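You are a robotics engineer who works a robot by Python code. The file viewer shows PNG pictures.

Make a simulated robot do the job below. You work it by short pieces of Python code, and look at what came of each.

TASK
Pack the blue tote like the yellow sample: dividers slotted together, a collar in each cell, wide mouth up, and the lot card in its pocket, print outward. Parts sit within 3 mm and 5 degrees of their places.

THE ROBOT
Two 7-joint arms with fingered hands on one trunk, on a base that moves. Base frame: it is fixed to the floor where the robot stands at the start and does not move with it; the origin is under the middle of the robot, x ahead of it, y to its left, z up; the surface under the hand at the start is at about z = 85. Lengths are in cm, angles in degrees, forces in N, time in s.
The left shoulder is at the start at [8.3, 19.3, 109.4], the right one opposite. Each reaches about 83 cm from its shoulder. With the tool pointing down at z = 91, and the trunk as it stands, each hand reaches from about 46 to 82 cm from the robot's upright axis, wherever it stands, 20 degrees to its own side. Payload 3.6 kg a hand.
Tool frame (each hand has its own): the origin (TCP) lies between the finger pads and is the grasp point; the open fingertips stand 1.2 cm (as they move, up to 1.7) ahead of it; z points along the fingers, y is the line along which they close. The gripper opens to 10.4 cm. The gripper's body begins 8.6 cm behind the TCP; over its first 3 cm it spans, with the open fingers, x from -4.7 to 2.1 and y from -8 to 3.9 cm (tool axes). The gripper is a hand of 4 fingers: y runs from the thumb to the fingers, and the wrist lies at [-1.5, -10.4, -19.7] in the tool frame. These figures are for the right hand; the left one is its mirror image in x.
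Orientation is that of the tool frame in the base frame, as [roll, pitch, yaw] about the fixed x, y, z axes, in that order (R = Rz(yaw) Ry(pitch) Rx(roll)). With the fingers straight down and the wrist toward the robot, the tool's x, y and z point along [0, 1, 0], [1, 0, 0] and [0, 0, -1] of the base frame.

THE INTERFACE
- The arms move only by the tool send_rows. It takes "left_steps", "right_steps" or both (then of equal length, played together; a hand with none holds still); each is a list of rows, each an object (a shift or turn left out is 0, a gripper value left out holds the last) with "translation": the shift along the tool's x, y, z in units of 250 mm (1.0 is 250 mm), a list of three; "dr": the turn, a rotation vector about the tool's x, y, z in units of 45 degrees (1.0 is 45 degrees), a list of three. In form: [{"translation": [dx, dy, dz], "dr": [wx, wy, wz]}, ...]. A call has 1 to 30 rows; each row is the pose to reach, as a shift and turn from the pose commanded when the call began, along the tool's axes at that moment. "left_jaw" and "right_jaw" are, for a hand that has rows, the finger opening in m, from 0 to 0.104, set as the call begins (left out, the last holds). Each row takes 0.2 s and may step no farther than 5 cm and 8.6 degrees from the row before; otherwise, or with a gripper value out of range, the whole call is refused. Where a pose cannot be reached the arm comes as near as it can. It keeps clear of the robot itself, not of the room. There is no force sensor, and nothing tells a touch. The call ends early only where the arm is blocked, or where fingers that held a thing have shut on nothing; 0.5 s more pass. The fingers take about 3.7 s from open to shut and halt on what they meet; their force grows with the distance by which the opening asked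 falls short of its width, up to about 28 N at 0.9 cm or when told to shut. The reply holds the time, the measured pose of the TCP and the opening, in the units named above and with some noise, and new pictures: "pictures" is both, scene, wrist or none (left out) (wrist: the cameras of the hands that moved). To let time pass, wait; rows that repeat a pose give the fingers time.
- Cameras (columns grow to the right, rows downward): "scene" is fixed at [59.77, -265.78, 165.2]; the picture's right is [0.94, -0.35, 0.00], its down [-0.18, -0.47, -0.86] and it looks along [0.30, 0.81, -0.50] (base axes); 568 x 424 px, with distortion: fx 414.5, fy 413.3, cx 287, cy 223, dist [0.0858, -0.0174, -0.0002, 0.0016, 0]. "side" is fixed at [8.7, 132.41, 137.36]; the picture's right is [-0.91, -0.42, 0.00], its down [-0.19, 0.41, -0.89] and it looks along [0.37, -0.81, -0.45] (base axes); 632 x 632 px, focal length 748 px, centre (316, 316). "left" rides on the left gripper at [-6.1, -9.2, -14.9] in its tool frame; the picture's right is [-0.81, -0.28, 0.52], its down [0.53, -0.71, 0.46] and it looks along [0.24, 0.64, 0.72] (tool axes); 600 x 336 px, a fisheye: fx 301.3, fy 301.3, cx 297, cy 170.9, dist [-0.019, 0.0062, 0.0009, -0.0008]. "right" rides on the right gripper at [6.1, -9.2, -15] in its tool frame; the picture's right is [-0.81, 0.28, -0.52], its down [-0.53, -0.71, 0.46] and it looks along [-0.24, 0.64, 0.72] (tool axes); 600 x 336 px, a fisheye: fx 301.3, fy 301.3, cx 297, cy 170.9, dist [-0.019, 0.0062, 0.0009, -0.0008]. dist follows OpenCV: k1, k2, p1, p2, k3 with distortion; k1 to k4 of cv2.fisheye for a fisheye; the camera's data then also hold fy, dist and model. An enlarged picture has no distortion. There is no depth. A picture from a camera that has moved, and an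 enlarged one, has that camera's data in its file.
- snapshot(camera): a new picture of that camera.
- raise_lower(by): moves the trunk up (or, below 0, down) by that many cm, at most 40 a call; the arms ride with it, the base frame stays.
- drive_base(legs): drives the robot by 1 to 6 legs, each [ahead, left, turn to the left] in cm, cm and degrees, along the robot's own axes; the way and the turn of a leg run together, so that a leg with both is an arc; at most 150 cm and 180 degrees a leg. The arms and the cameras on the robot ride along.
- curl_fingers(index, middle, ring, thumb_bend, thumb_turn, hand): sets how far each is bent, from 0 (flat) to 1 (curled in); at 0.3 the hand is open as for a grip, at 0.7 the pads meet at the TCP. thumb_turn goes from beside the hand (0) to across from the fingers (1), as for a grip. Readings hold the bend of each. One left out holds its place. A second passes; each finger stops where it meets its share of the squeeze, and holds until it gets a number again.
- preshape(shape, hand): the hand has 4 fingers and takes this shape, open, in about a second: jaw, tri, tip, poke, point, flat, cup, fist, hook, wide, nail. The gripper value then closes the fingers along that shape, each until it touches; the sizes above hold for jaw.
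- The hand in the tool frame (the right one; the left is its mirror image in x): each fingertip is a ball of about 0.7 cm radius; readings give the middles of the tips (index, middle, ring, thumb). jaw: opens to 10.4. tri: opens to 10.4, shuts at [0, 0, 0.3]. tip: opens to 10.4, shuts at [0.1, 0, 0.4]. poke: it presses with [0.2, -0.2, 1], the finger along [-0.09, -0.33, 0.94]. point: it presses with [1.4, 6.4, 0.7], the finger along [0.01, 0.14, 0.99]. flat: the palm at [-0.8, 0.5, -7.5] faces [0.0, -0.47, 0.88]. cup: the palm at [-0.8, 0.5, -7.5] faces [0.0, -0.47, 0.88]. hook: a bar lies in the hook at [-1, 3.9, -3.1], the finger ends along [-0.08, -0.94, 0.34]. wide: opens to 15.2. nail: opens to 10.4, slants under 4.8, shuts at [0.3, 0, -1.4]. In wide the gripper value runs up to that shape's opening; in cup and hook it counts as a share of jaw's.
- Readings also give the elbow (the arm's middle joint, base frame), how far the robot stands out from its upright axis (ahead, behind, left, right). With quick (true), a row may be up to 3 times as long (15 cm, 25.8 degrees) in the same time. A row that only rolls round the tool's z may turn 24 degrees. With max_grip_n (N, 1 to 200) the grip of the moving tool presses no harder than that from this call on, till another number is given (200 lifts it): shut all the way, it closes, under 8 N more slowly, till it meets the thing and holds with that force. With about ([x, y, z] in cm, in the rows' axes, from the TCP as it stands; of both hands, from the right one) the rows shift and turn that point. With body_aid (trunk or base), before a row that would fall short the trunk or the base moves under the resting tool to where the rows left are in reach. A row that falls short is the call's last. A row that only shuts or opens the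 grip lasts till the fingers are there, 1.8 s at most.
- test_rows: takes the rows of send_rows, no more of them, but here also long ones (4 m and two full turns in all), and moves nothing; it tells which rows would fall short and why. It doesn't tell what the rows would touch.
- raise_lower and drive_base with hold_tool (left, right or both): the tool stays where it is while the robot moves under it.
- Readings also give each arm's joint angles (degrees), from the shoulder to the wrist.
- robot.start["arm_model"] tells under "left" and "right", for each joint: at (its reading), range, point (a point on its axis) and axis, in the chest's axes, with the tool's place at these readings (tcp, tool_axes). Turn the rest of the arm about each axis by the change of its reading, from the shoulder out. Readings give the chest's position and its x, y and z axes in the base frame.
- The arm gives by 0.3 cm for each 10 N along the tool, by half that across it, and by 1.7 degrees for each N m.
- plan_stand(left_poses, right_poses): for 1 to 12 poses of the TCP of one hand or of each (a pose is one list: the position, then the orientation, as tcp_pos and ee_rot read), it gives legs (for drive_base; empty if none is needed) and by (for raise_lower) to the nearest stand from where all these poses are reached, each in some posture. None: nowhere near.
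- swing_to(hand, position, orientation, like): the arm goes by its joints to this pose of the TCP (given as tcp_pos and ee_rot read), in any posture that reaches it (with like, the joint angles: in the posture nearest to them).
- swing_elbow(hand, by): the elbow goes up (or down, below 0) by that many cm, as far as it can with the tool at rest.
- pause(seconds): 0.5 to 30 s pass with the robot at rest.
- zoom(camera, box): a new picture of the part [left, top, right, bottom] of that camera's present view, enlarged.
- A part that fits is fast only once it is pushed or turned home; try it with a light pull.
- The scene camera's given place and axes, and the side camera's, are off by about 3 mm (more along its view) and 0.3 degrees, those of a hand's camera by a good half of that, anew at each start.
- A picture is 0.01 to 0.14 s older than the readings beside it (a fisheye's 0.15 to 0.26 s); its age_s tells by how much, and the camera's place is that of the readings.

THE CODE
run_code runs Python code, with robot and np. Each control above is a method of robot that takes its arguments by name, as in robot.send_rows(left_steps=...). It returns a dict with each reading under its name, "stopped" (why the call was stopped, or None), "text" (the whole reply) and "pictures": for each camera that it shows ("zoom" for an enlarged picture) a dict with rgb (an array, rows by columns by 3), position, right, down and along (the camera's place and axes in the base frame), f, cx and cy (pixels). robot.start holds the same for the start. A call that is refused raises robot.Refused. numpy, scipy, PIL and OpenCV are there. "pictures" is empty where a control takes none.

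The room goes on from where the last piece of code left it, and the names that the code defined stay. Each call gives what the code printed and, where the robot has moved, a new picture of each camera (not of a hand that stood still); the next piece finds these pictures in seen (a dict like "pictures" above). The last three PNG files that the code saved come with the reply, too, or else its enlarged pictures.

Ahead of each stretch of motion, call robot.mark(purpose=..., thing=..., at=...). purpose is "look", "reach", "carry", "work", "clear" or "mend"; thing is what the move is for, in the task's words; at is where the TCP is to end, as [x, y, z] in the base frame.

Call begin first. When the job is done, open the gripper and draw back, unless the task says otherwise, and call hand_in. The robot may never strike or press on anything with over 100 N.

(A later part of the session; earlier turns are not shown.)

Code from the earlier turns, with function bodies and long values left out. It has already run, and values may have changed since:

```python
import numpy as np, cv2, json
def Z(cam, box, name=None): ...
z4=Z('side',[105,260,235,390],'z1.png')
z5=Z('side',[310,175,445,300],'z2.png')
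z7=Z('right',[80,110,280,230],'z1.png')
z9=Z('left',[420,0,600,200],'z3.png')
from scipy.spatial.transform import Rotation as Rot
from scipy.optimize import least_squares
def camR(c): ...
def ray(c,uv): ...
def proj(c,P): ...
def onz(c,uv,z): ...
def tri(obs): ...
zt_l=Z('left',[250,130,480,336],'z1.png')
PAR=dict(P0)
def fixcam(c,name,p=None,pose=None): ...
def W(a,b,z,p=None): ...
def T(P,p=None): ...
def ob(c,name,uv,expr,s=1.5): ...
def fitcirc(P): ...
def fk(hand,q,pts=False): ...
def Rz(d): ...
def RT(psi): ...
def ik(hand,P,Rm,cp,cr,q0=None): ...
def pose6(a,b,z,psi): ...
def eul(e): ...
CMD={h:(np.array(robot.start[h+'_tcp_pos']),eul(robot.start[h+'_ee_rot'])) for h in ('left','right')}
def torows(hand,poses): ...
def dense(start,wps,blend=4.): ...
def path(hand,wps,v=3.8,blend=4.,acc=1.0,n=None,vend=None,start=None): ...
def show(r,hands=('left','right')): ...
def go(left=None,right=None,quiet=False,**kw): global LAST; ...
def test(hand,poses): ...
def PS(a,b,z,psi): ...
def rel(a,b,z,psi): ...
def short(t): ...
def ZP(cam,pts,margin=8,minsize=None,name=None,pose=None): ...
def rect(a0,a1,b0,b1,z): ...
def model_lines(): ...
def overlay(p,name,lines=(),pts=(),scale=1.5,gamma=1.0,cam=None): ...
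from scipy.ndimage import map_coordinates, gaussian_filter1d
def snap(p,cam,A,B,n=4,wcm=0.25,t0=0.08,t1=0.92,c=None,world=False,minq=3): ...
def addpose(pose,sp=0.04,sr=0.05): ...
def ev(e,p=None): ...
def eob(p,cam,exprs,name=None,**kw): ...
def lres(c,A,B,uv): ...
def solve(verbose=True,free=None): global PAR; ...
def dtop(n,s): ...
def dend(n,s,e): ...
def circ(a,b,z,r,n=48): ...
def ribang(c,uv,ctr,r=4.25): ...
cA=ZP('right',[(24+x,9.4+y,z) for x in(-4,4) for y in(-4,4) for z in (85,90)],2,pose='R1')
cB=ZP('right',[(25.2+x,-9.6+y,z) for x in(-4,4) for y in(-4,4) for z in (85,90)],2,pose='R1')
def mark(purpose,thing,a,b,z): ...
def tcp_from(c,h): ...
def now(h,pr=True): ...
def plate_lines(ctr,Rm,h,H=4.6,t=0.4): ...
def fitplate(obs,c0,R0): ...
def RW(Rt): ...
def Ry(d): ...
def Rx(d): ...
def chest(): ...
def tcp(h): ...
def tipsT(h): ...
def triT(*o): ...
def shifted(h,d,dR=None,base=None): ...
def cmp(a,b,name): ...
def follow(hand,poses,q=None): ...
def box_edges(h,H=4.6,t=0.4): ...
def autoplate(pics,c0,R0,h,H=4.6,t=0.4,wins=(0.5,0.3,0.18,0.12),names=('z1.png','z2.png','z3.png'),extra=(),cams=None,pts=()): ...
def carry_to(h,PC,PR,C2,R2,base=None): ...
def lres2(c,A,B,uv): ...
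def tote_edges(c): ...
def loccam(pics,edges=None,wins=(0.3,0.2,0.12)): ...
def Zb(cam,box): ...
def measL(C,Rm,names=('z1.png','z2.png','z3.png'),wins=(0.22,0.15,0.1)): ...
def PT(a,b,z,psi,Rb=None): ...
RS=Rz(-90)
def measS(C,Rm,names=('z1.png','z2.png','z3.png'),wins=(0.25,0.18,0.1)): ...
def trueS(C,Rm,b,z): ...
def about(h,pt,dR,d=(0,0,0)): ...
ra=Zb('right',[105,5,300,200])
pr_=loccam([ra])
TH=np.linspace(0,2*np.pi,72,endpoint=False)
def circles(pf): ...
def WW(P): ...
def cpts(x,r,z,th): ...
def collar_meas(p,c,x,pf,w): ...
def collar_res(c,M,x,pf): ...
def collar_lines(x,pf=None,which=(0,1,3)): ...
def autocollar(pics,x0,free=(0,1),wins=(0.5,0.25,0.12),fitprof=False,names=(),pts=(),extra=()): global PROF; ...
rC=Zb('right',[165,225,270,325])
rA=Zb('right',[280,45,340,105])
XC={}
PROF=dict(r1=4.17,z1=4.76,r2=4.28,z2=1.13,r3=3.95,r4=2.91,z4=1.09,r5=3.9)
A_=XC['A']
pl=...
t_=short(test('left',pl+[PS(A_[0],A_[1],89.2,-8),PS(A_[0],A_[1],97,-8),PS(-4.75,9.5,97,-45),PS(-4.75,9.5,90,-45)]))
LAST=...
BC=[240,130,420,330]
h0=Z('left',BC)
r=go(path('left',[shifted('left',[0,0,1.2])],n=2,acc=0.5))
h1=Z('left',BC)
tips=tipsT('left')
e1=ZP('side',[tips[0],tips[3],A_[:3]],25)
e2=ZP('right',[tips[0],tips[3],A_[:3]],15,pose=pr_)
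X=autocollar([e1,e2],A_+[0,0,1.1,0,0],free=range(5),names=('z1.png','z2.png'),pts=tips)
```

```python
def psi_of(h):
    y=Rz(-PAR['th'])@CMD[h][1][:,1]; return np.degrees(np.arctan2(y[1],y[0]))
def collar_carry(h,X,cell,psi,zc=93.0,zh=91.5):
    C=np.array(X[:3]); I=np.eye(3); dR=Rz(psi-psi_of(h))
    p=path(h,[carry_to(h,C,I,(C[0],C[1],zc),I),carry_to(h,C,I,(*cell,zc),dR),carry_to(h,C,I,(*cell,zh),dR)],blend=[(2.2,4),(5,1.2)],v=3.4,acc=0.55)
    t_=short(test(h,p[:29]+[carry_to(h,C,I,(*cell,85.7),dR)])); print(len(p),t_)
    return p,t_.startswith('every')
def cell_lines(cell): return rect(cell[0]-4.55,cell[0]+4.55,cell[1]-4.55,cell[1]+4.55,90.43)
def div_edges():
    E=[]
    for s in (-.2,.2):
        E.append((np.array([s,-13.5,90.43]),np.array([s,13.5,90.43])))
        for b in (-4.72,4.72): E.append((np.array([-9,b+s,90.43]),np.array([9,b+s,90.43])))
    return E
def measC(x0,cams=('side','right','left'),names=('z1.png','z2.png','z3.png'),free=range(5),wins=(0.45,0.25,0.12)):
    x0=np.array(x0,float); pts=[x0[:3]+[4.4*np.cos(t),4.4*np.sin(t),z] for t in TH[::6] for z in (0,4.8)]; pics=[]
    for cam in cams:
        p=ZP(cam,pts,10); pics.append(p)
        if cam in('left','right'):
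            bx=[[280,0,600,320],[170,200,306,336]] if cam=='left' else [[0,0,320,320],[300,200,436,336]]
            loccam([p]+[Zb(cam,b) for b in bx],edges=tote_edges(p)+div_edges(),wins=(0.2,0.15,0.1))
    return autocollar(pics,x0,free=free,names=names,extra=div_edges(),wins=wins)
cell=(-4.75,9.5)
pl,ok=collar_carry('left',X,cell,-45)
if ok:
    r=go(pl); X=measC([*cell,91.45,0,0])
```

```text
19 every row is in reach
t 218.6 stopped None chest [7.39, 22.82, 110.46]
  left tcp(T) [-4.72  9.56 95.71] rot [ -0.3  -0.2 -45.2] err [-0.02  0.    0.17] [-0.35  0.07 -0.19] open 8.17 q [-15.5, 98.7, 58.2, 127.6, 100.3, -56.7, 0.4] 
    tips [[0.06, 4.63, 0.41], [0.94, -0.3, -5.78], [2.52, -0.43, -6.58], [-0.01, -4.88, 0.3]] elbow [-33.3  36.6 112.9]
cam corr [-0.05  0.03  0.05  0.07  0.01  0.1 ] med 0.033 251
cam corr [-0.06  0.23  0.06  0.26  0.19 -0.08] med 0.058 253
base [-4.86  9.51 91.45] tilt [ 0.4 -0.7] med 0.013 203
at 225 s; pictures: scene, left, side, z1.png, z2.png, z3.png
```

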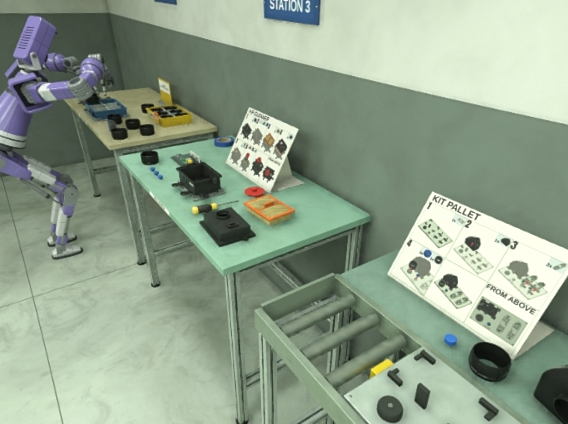

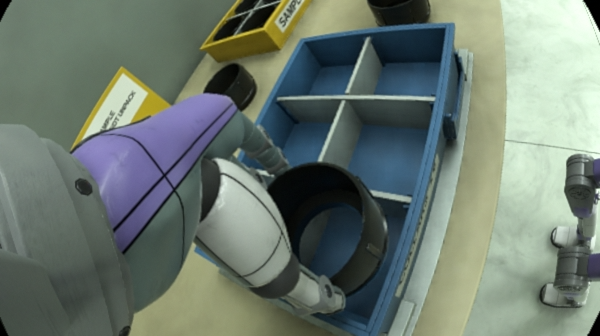

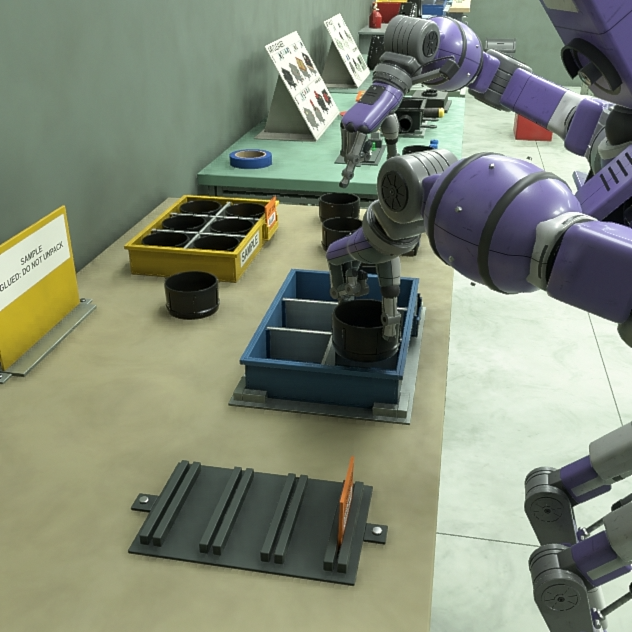

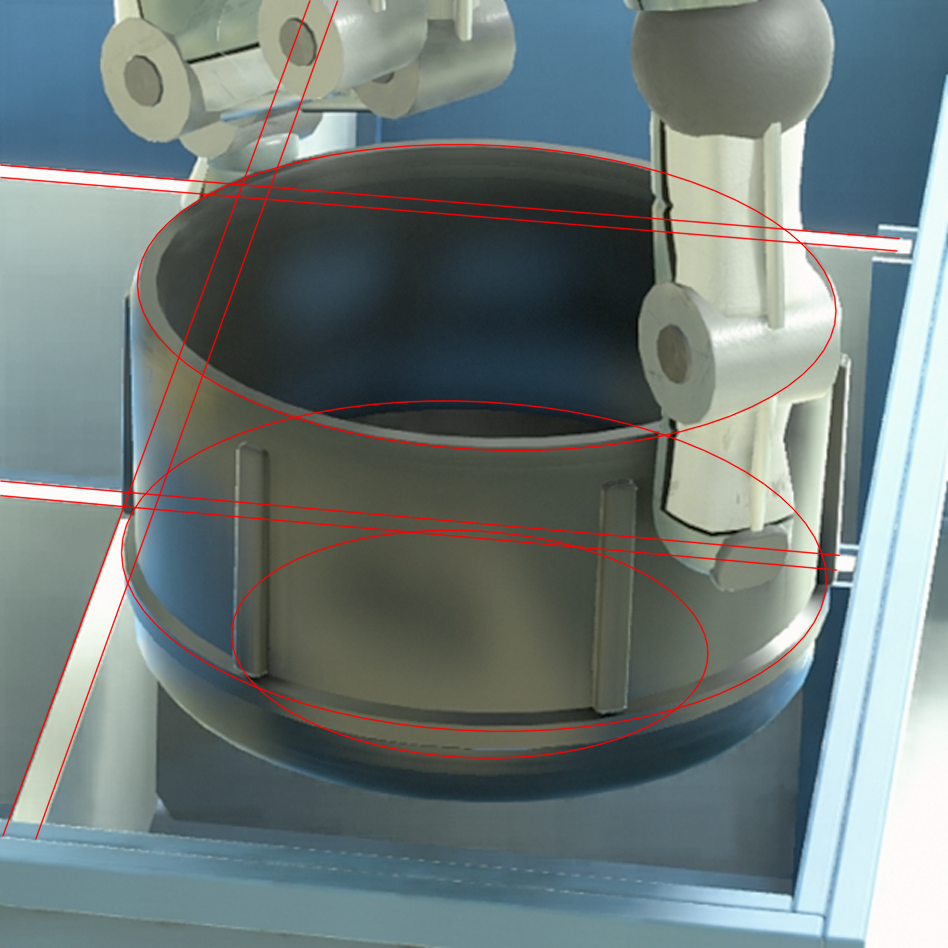

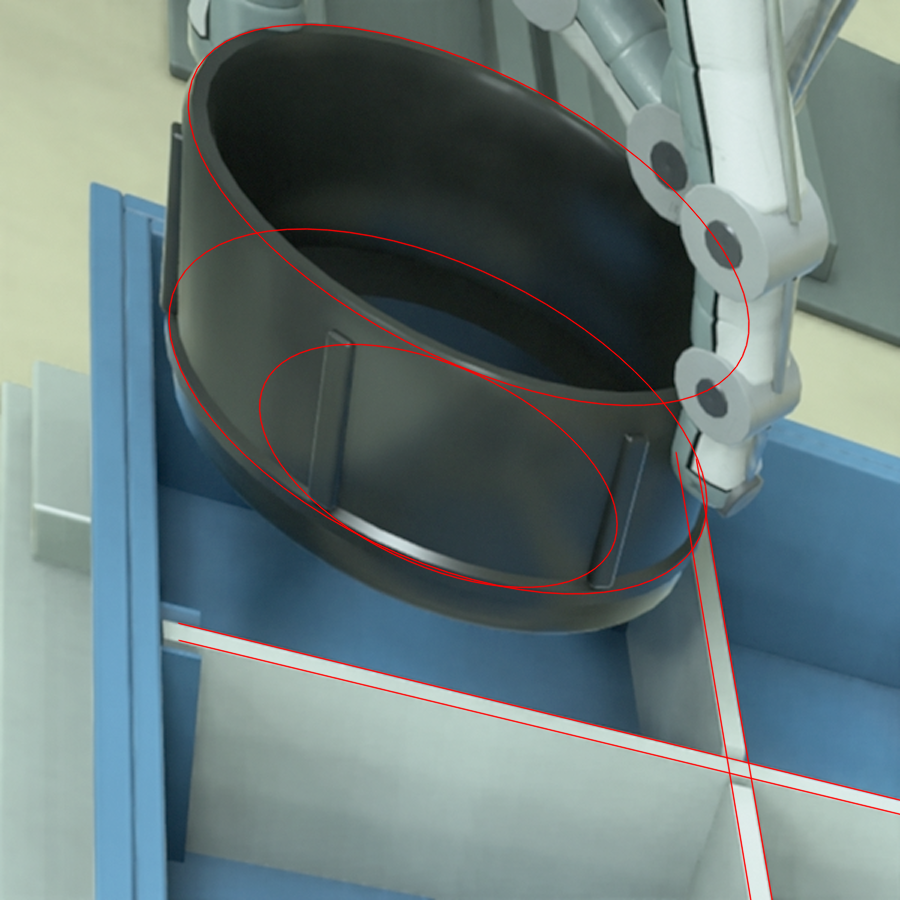

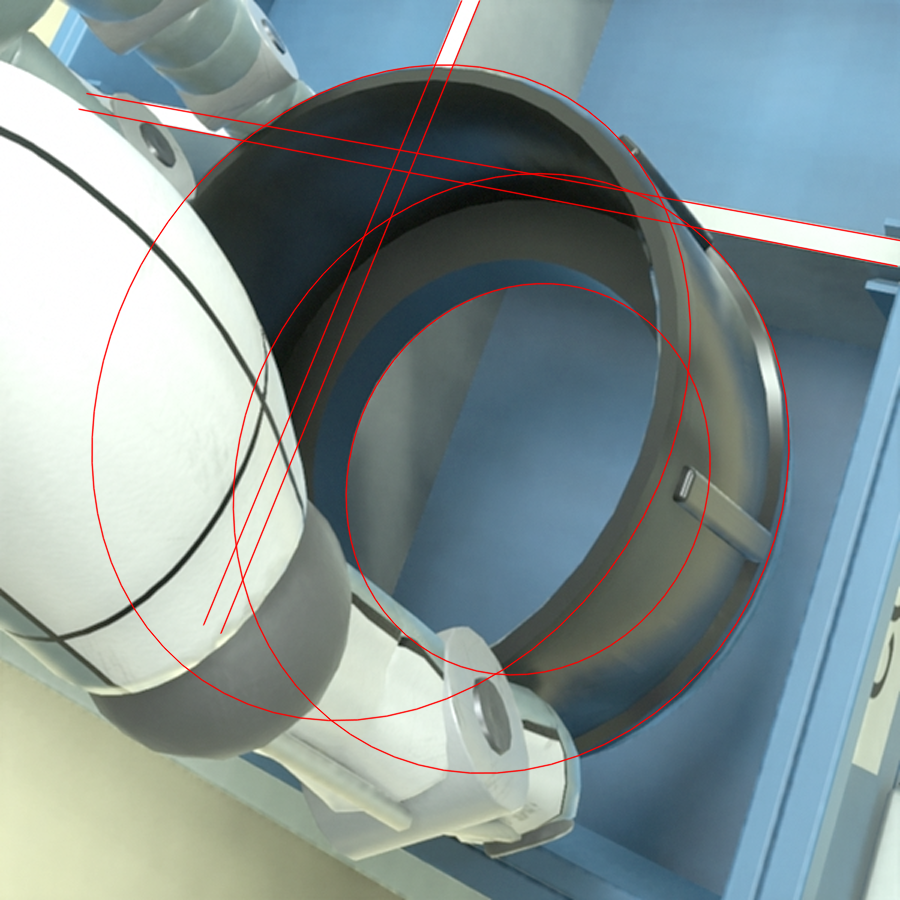

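```python
def collar_down(h,X,cell):
    mid=X[:2]+2.0*np.array([X[4],-X[3]]); d=np.array(cell)-mid
    return path(h,[shifted(h,[d[0],d[1],-0.5]),shifted(h,[d[0],d[1],85.72-X[2]])],blend=0.3,v=1.0,acc=0.3,vend=0.25)
r=go(collar_down('left',X,cell))
X=measC([*cell,85.83,0,0],wins=(0.25,0.15,0.1))
```

```text
t 229.3 stopped None chest [7.36, 22.79, 110.46]
  left tcp(T) [-4.6   9.55 90.09] rot [  0.4  -0.1 -45.1] err [-0.04 -0.01  0.28] [ 0.21 -0.35 -0.09] open 8.25 q [-20.8, 98.3, 52.1, 128.8, 91.7, -48.3, 1.0] 
    tips [[0.06, 4.63, 0.41], [0.94, -0.3, -5.78], [2.52, -0.43, -6.58], [-0.01, -4.88, 0.3]] elbow [-33.   36.5 111.9]
cam corr [-0.02  0.04  0.06  0.1  -0.01  0.06] med 0.033 254
cam corr [-0.02  0.15 -0.    0.08  0.07  0.12] med 0.044 244
base [-4.79  9.52 85.83] tilt [ 0.  -0.2] med 0.007 133
at 236 s; pictures: scene, left, side, z1.png, z2.png, z3.png
```

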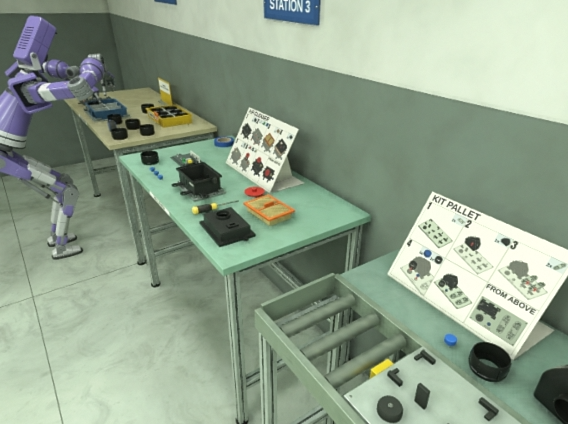

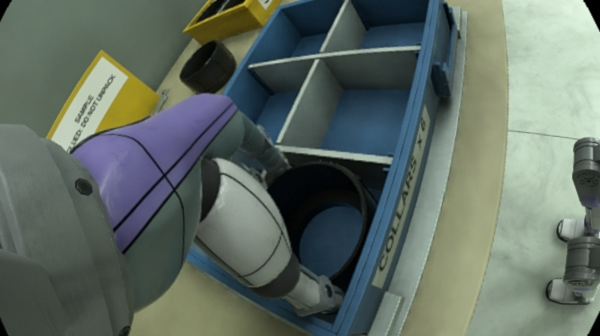

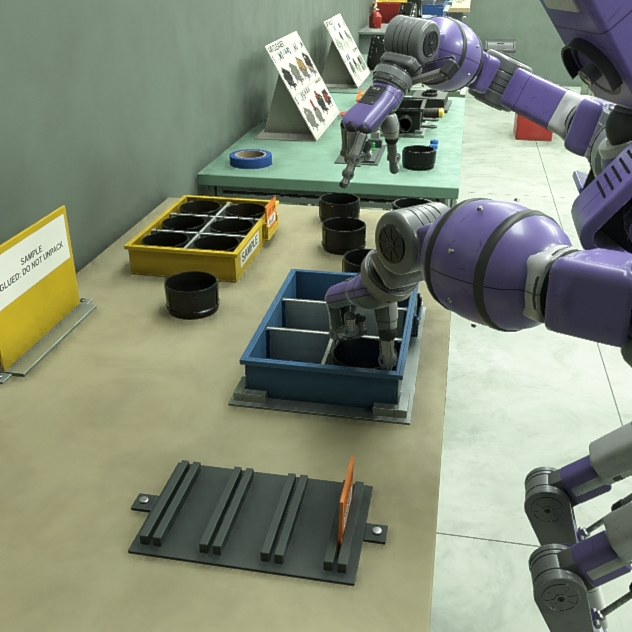

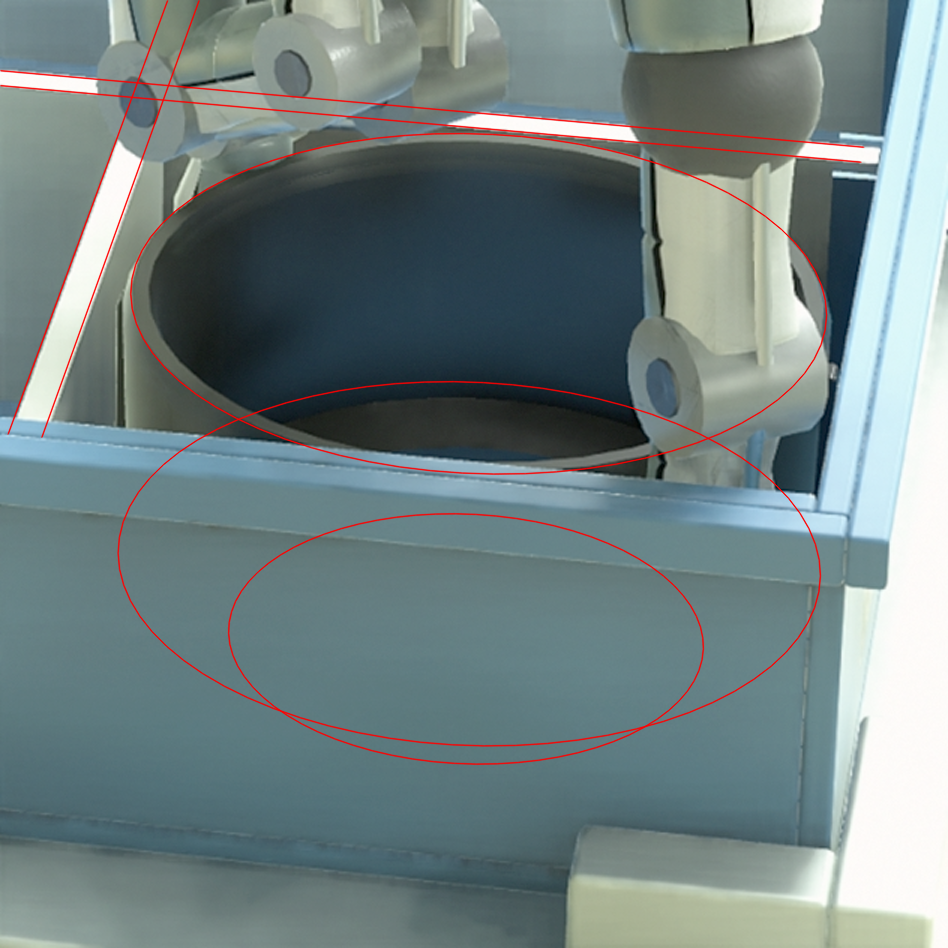

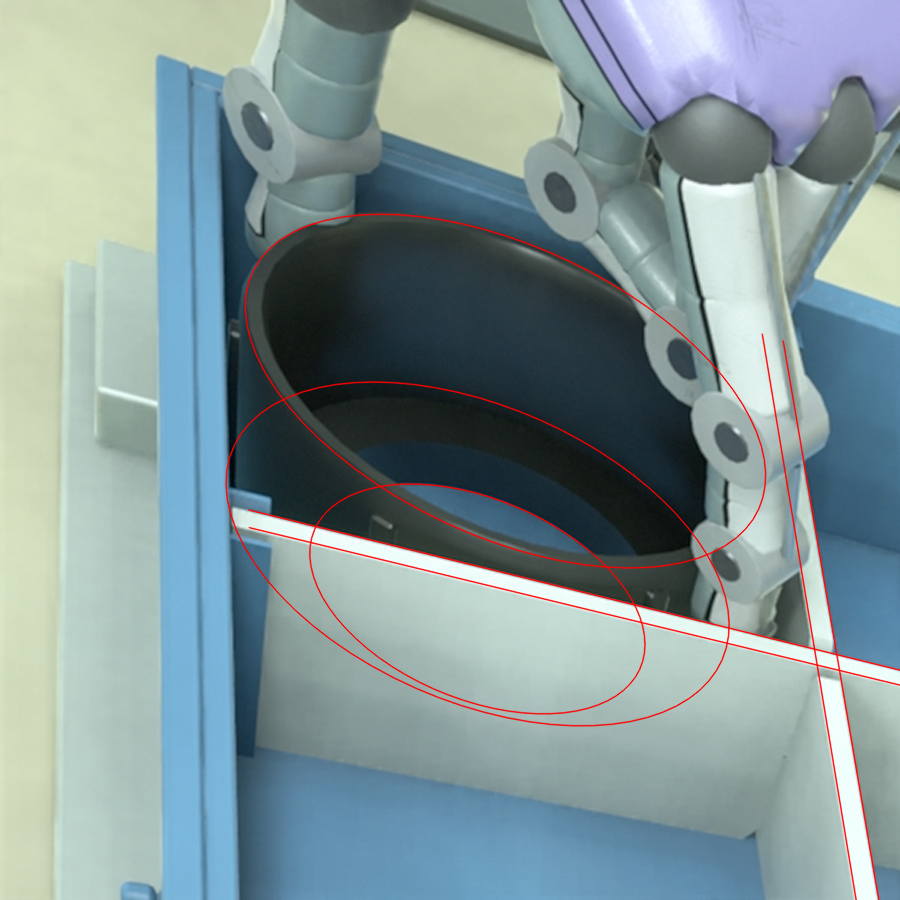

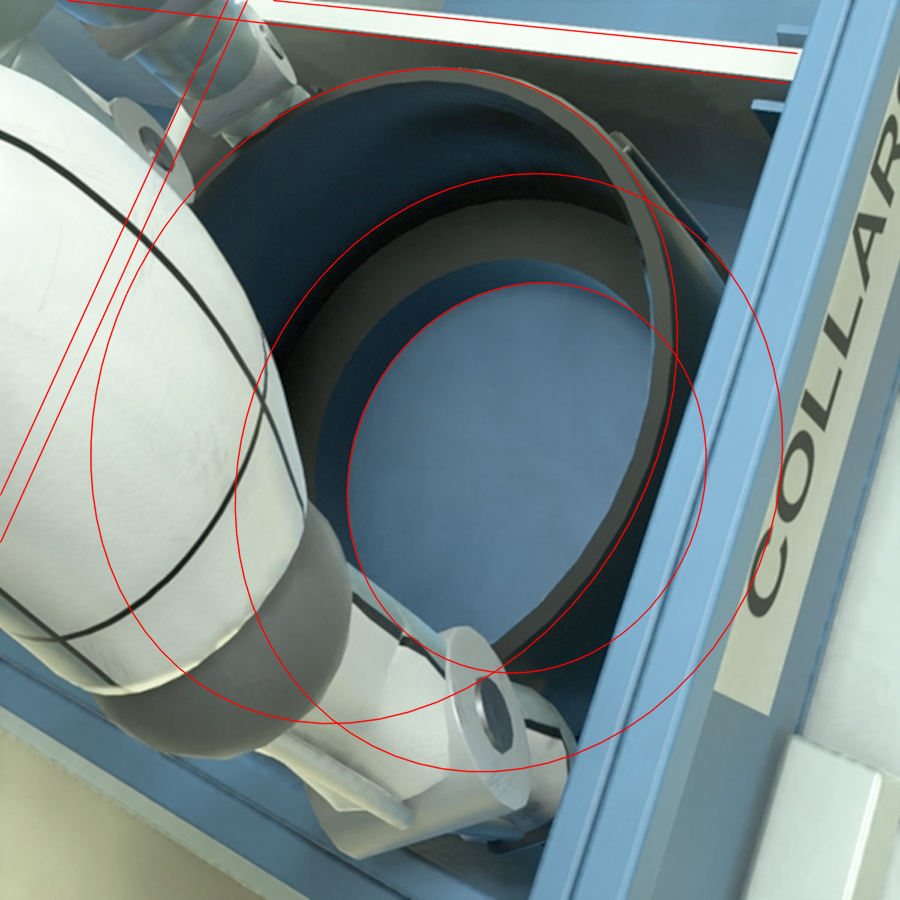

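```python
mark('clear','collar',-6.6,30,100)
r=go([CMD['left']],left_jaw=0.0865)
ft=LAST['left_fingertips']
if ft[0][1]-ft[3][1]>9.95:
    XC['C']=autocollar([rC,z7,z5,zt_l],XC['C']); C_=XC['C']
    pl=path('left',[shifted('left',[0,0,7]),PS(-6.6,30,100,-30)],blend=[(4,8)],v=3.6,acc=0.6)
    pr=path('right',[PS(C_[0]-0.08,C_[1]-0.05,89.3,54)],n=len(pl),acc=0.3)
    mark('reach','collar',C_[0],C_[1],89.3)
    r=go(pl,pr,right_jaw=0.096)
    tips=tipsT('right'); print(np.array(tips))
    e1=ZP('right',[tips[0],tips[3],C_[:3]],30); e2=ZP('left',[tips[0],tips[3],C_[:3]],15); e3=ZP('scene',[tips[0],tips[3],C_[:3]],10)
    for p,n in zip((e1,e2,e3),('z1.png','z2.png','z3.png')): overlay(p,n,collar_lines(C_),tips,gamma=0.7)
```

```text
t 237.6 stopped None chest [7.38, 22.8, 110.46]
  left tcp(T) [-4.58  9.52 89.86] rot [  0.1   0.  -45. ] err [-0.01 -0.04  0.05] [ 0.07 -0.07  0.01] open 8.35 q [-21.0, 98.3, 51.9, 128.8, 91.5, -48.1, 1.1] 
    tips [[0.01, 4.83, 0.41], [0.94, -0.3, -5.78], [2.52, -0.43, -6.58], [0.01, -5.03, 0.27]] elbow [-32.9  36.4 112. ]
at 238 s; pictures: scene, side
```

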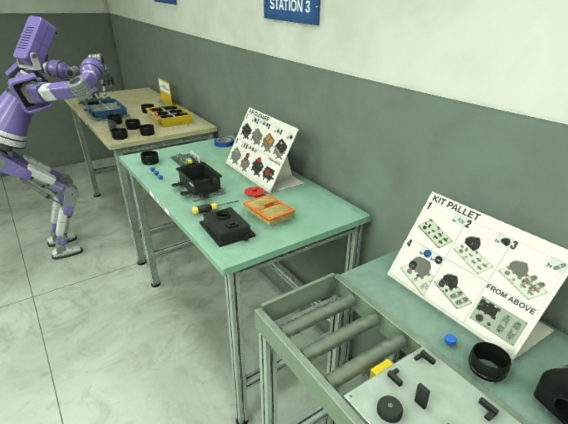

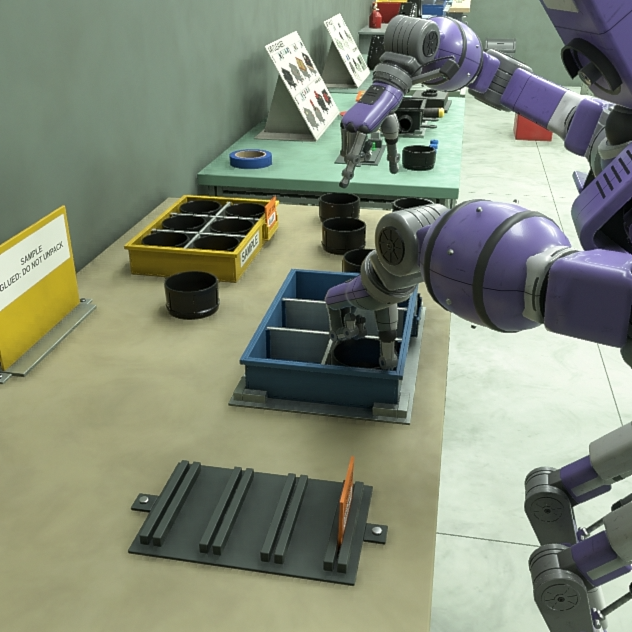

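```python
XC['C']=autocollar([rC,z7,z5,zt_l],XC['C']); C_=XC['C']
pl=[CMD['left']]+path('left',[shifted('left',[0,0,7]),PS(-6.6,30,100,-30)],blend=[(4,8)],v=3.6,acc=0.6)
pr=path('right',[PS(C_[0]-0.08,C_[1]-0.05,89.3,54)],n=len(pl),acc=0.3)
mark('reach','collar',C_[0],C_[1],89.3)
r=go(pl,pr,left_jaw=0.090,right_jaw=0.097)
tips=tipsT('right'); print(np.array(tips))
e1=ZP('right',[tips[0],tips[3],C_[:3]],30); e2=ZP('left',[tips[0],tips[3],C_[:3]],15); e3=ZP('scene',[tips[0],tips[3],C_[:3]],10)
for p,n in zip((e1,e2,e3),('z1.png','z2.png','z3.png')): overlay(p,n,collar_lines(C_),tips,gamma=0.7,scale=1)
```

```text
base [ -0.89 -24.83  85.  ] tilt [0. 0.] med 0.015 402
t 242.6 stopped None chest [7.38, 22.8, 110.46]
  left tcp(T) [ -6.55  29.98 100.15] rot [  0.1  -0.2 -30. ] err [ 0.05 -0.02  0.15] [-0.01 -0.22  0.01] open 8.78 q [-8.3, 80.0, 68.2, 106.4, 102.8, -82.4, -19.2] 
    tips [[0.02, 5.18, 0.4], [0.91, -0.4, -4.73], [2.54, -0.68, -5.61], [0.01, -5.35, 0.35]] elbow [-40.5  37.3 106.5]
  right tcp(T) [ -1.07 -24.8   89.45] rot [-0.  -0.1 53.8] err [-0.1   0.08  0.15] [ 0.08 -0.06 -0.19] open 9.28 q [119.6, 59.9, -86.5, 122.1, 83.0, -54.7, 9.7] 
    tips [[0.11, 5.52, 0.3], [-0.9, -0.4, -4.62], [-2.54, -0.76, -5.58], [0.01, -5.66, 0.16]] elbow [-22.1 -58.3 108.4]
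[[  2.104 -20.284  89.16 ]
 [ -0.582 -25.665  94.069]
 [  0.528 -26.925  95.029]
 [ -4.417 -29.366  89.28 ]]
Traceback (most recent call last):
  File "code72", line 8, in <module>
    e1=ZP('right',[tips[0],tips[3],C_[:3]],30); e2=ZP('left',[tips[0],tips[3],C_[:3]],15); e3=ZP('scene',[tips[0],tips[3],C_[:3]],10)
                                                   ~~^^^^^^^^^^^^^^^^^^^^^^^^^^^^^^^^^^^^
  File "code18", line 9, in ZP
    p=Z(cam,[int(round(x)) for x in box],name); p['cam']=cam
  File "code1", line 9, in Z
    r=robot.zoom(camera=cam, box=box)
Refused: -2 is not a number from 0 to 336
at 243 s; pictures: scene, right, left, side, 500_zoom.png
```

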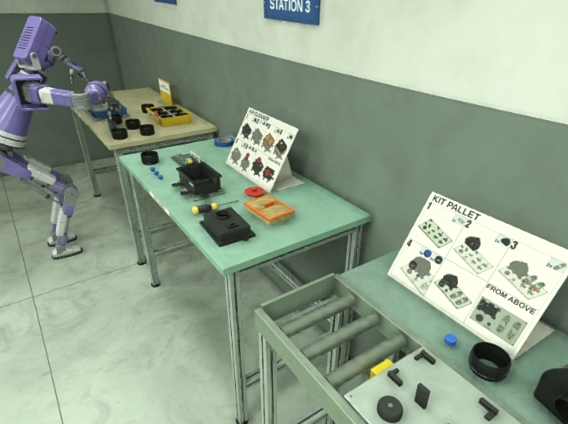

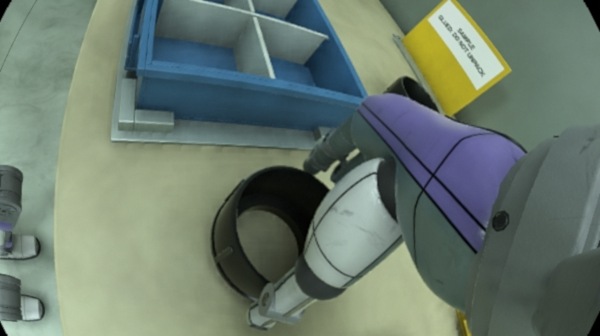

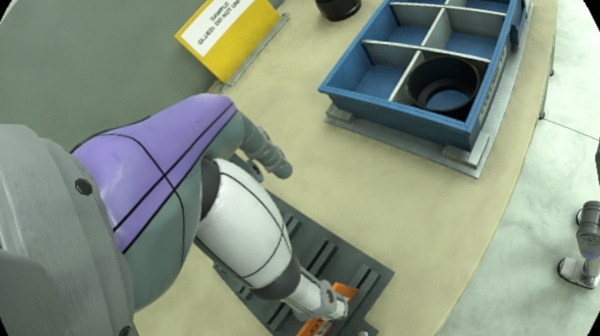

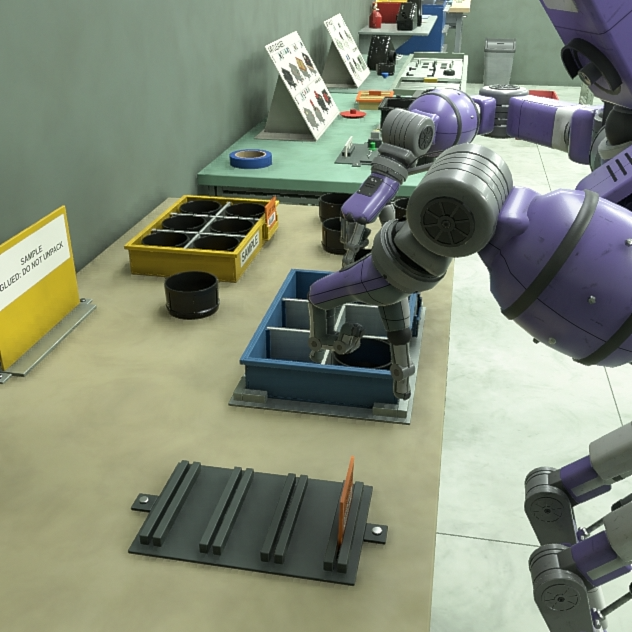

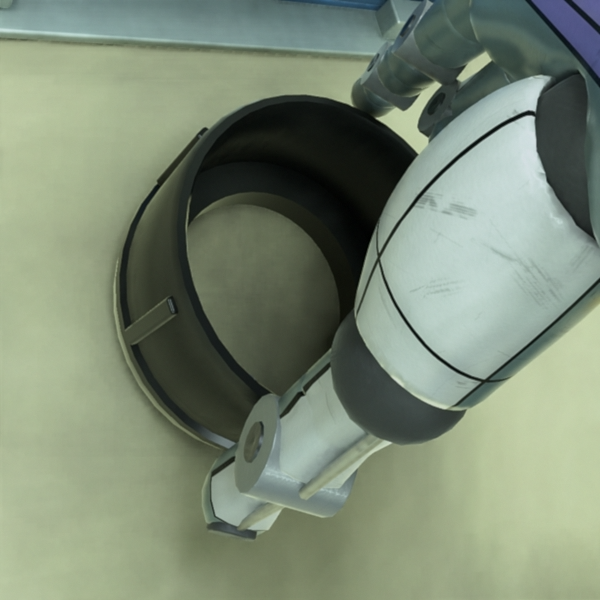

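```python
def relcollar(h,x0,name='z1.png',wins=(0.6,0.35,0.2,0.1)):
    x0=np.array(x0,float); pts=[x0[:3]+[4.4*np.cos(t),4.4*np.sin(t),z] for t in TH[::6] for z in (0,4.8)]
    p=ZP(h,pts,14); pt,Rt=tcp_from(p,h)
    tp=[T(pt+Rt@np.array(t)) for t in LAST[h+'_fingertips']]
    x=autocollar([p],x0,free=(0,1,2),wins=wins,names=(name,),pts=tp)
    d=x[:3]+[0,0,4.76]-T(pt); print('collar top centre - tcp (T)',d.round(2),'tool',(Rt.T@Rz(PAR['th'])@d).round(2)); return x,d
x,d=relcollar('right',C_)
```

```text
base [ -0.93 -24.99  85.11] tilt [0. 0.] med 0.008 86
collar top centre - tcp (T) [ 0.14 -0.18  0.53] tool [-0.22 -0.06 -0.53]
at 243 s; pictures: z1.png
```

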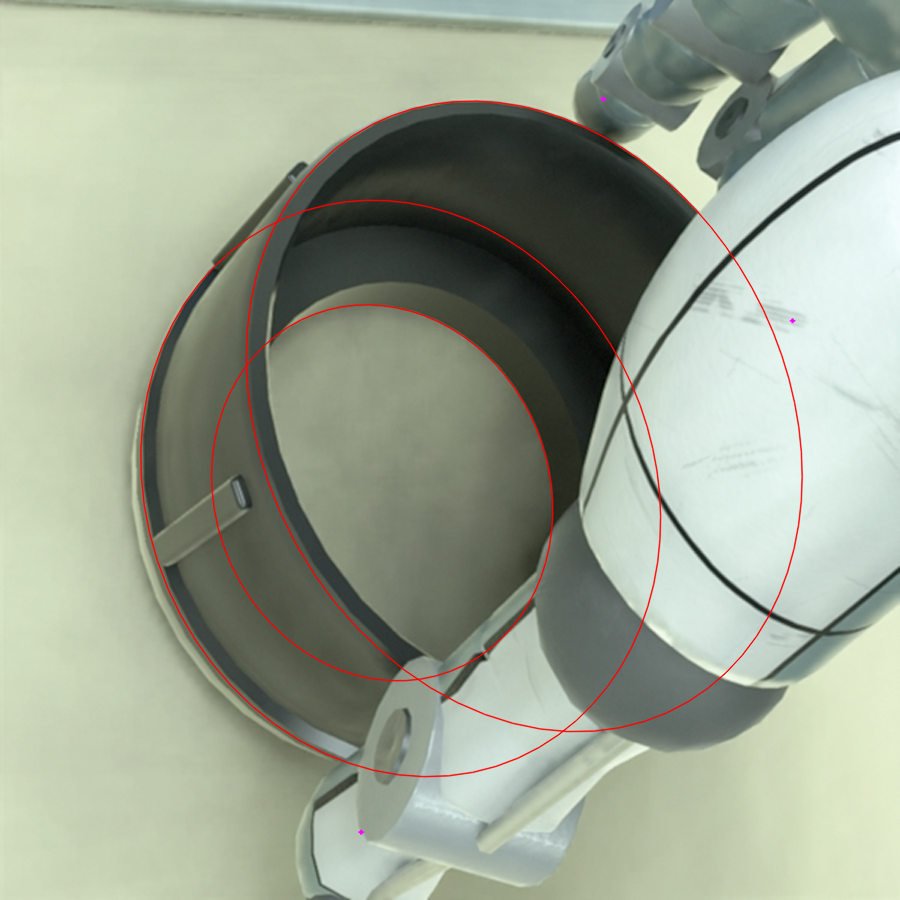

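```python
def ZP(cam,pts,margin=8,minsize=None,name=None,pose=None):
    c=robot.snapshot(camera=cam)['pictures'][cam]
    uv=proj(fixcam(c,cam),[W(*p) for p in pts]); H,Wd=c['rgb'].shape[:2]
    lo=uv.min(0)-margin; hi=uv.max(0)+margin; s=max((hi-lo).max(),minsize or 0); m=np.clip((lo+hi)/2,[5,5],[Wd-5,H-5])
    box=[max(0,m[0]-s/2),max(0,m[1]-s/2),min(Wd,m[0]+s/2),min(H,m[1]+s/2)]
    p=Z(cam,[int(round(x)) for x in box],name); p['cam']=cam
    if pose: p['pose']=pose
    return p
def grip_and_carry(d,C_,cell,psi):
    g=shifted('right',[d[0],d[1],0])
    r=go(right=[g,g],right_jaw=0.0,max_grip_n=6)
    ft=r['right_fingertips']
    if not 9.1<ft[0][1]-ft[3][1]<9.8: print('odd grip'); return None
    mark('carry','collar',*cell,90.1)
    p,ok=collar_carry('right',C_,cell,psi)
    if not ok: return None
    r=go(right=p)
    return measC([*cell,91.45,0,0])
cell=(4.75,9.5)
X=grip_and_carry([0.18,-0.15],C_,cell,45)
```

```text
t 243.5 stopped None chest [7.38, 22.8, 110.46]
  right tcp(T) [ -0.88 -24.96  89.48] rot [-0.  -0.1 53.8] err [-0.09  0.07  0.18] [ 0.08 -0.06 -0.19] open 8.28 q [119.6, 59.9, -86.5, 121.7, 83.3, -54.6, 9.2] 
    tips [[0.0, 4.78, 0.35], [-0.9, -0.4, -4.62], [-2.54, -0.76, -5.58], [0.02, -4.79, 0.27]] elbow [-22.1 -58.3 108.4]
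19 every row is in reach
t 247.9 stopped None chest [7.38, 22.8, 110.53]
  right tcp(T) [ 4.77  9.38 95.65] rot [-0.1  0.2 45.1] err [-0.05  0.09 -0.15] [-0.21  0.07  0.11] open 8.16 q [130.3, -5.6, -88.0, 73.9, 74.5, -63.3, 38.9] 
    tips [[-0.02, 4.65, 0.37], [-0.81, -0.23, -5.9], [-2.44, -0.41, -6.64], [0.0, -4.7, 0.18]] elbow [ -9.7 -26.6 113.5]
cam corr [-0.06 -0.14 -0.03 -0.03 -0.15  0.07] med 0.017 167
cam corr [-0.01  0.09 -0.    0.07  0.07  0.08] med 0.055 269
base [ 4.77  9.53 91.34] tilt [0.1 0.1] med 0.014 172
at 248 s; pictures: scene, right, side, z1.png, z2.png, z3.png
```

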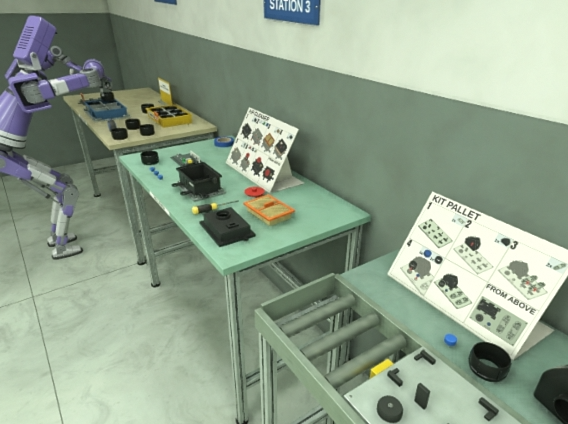

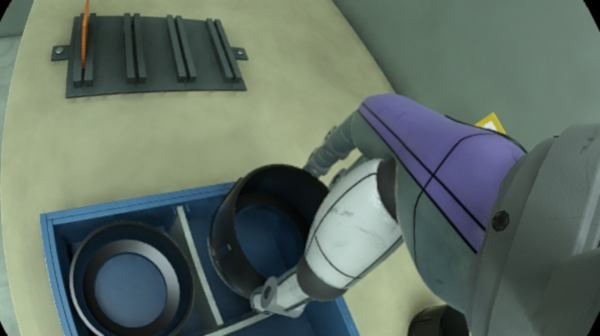

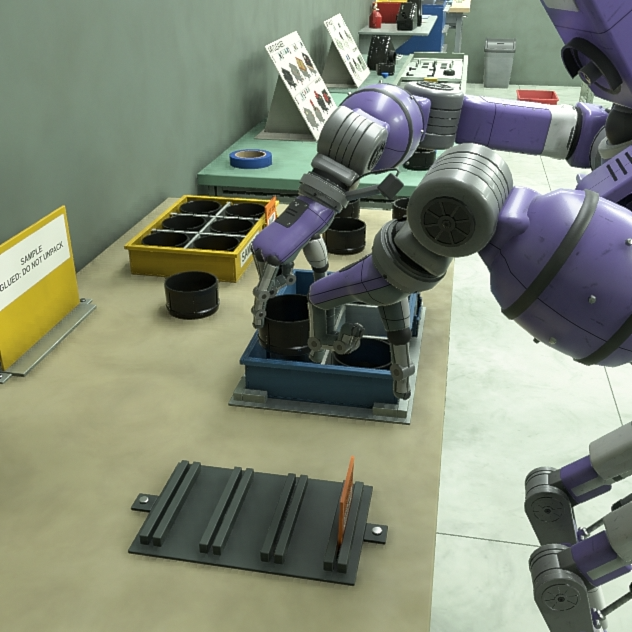

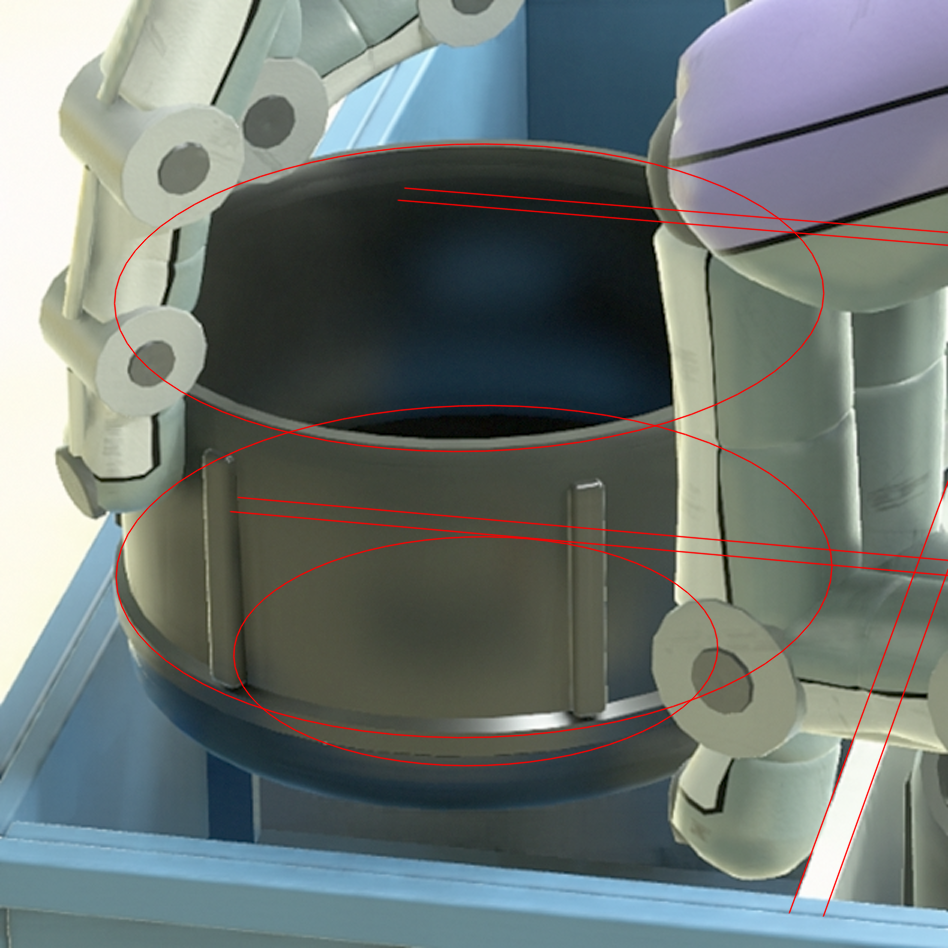

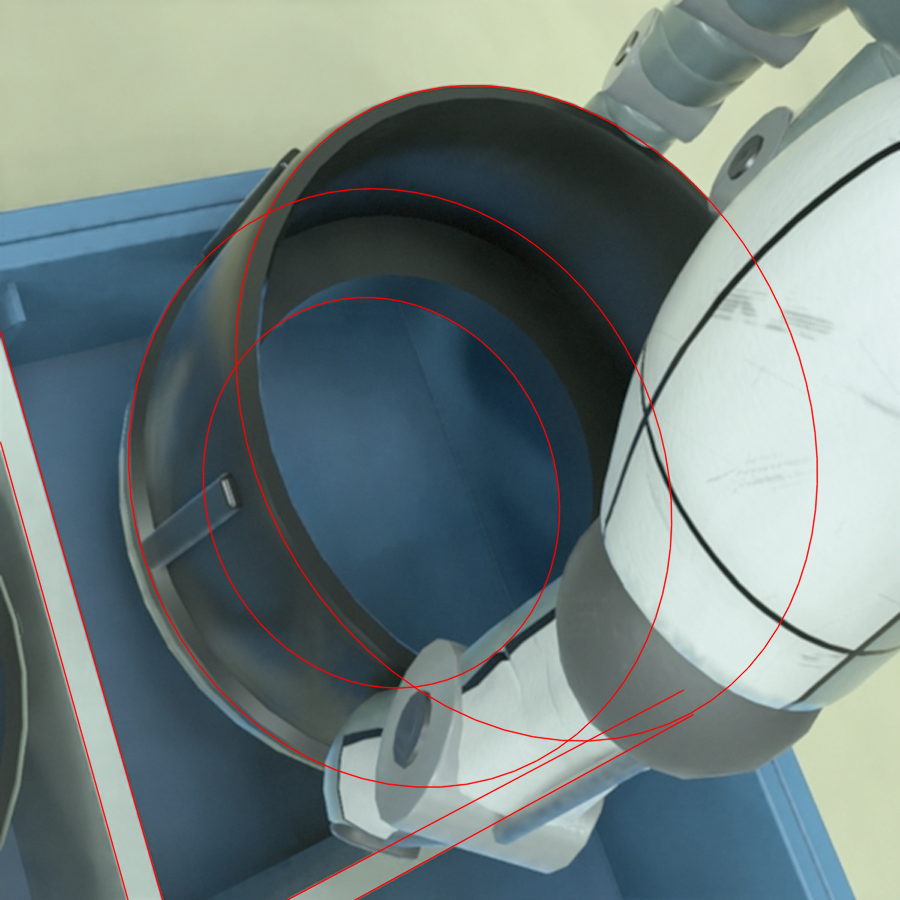

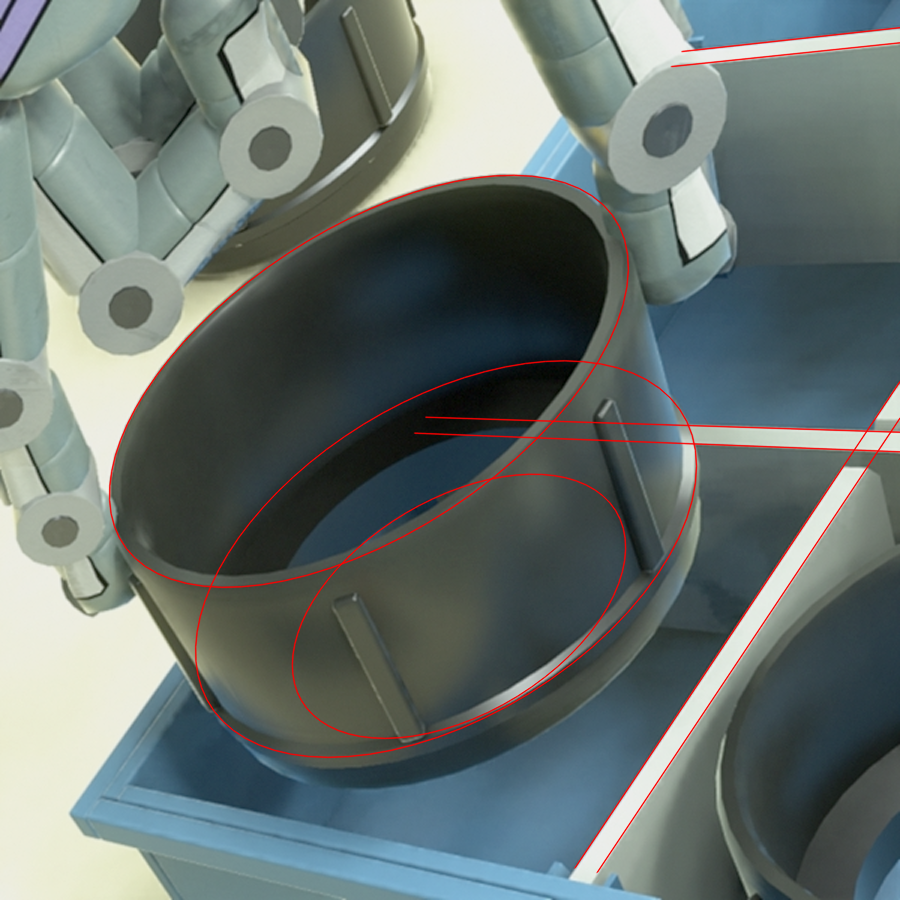

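```python
def seat(X,cell):
    r=go(right=collar_down('right',X,cell))
    X=measC([*cell,85.83,0,0],wins=(0.25,0.15,0.1),names=(None,'z2.png','z3.png'))
    return np.hypot(*(X[:2]-cell))<0.22 and abs(X[2]-85.83)<0.15 and np.degrees(np.hypot(*X[3:]))<1.8
def release_and_reach(C_,psi,zt=96.5,zend=89.3,via=()):
    mark('clear','collar',*T(CMD['right'][0])[:2],zt)
    r=go(right=[CMD['right']],right_jaw=0.089,quiet=True); ft=r['right_fingertips']; print('released',ft[0][1]-ft[3][1],r['right_opening'])
    if ft[0][1]-ft[3][1]<9.9: return None
    p=T(CMD['right'][0])
    pr=path('right',[shifted('right',[0,0,zt-p[2]]),*via,PS(C_[0]+0.03,C_[1]-0.1,zt,psi),PS(C_[0]+0.03,C_[1]-0.1,zend,psi)],blend=[(3.5,6)]+[(8,8)]*len(via)+[(6,3.5)],v=3.9,acc=0.7,vend=0.55)
    t_=short(test('right',pr[:30])); print(len(pr),t_)
    if not t_.startswith('every'): return None
    k=next(i for i,q in enumerate(pr) if q[0][2]>p[2]+1.5)
    mark('reach','collar',C_[0],C_[1],89.3)
    r=go(right=pr[:k+1],quiet=True)
    r=go(right=pr[k+1:],right_jaw=0.097)
    return relcollar('right',C_)
XC['D']=autocollar([z5,z7],XC['D'])
if seat(X,cell):
    out=release_and_reach(XC['D'],30)
```

```text
base [  5.67 -40.74  85.  ] tilt [0. 0.] med 0.015 180
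t 249.9 stopped None chest [7.46, 22.83, 110.48]
  right tcp(T) [ 4.65  9.43 90.12] rot [-0.1  0.1 45.1] err [-0.14  0.17 -0.06] [-0.14 -0.    0.11] open 8.15 q [125.9, -5.3, -92.6, 75.5, 69.8, -58.7, 42.3] 
    tips [[-0.02, 4.65, 0.37], [-0.81, -0.23, -5.9], [-2.44, -0.41, -6.64], [0.0, -4.7, 0.18]] elbow [ -9.3 -26.9 110.8]
cam corr [ 0.   -0.04 -0.17  0.05 -0.26  0.08] med 0.013 177
cam corr [-0.01 -0.04 -0.05 -0.05 -0.01  0.18] med 0.06 276
base [ 4.75  9.44 85.65] tilt [-0.5 -0.6] med 0.016 109
at 250 s; pictures: scene, right, side, z2.png, z3.png
```

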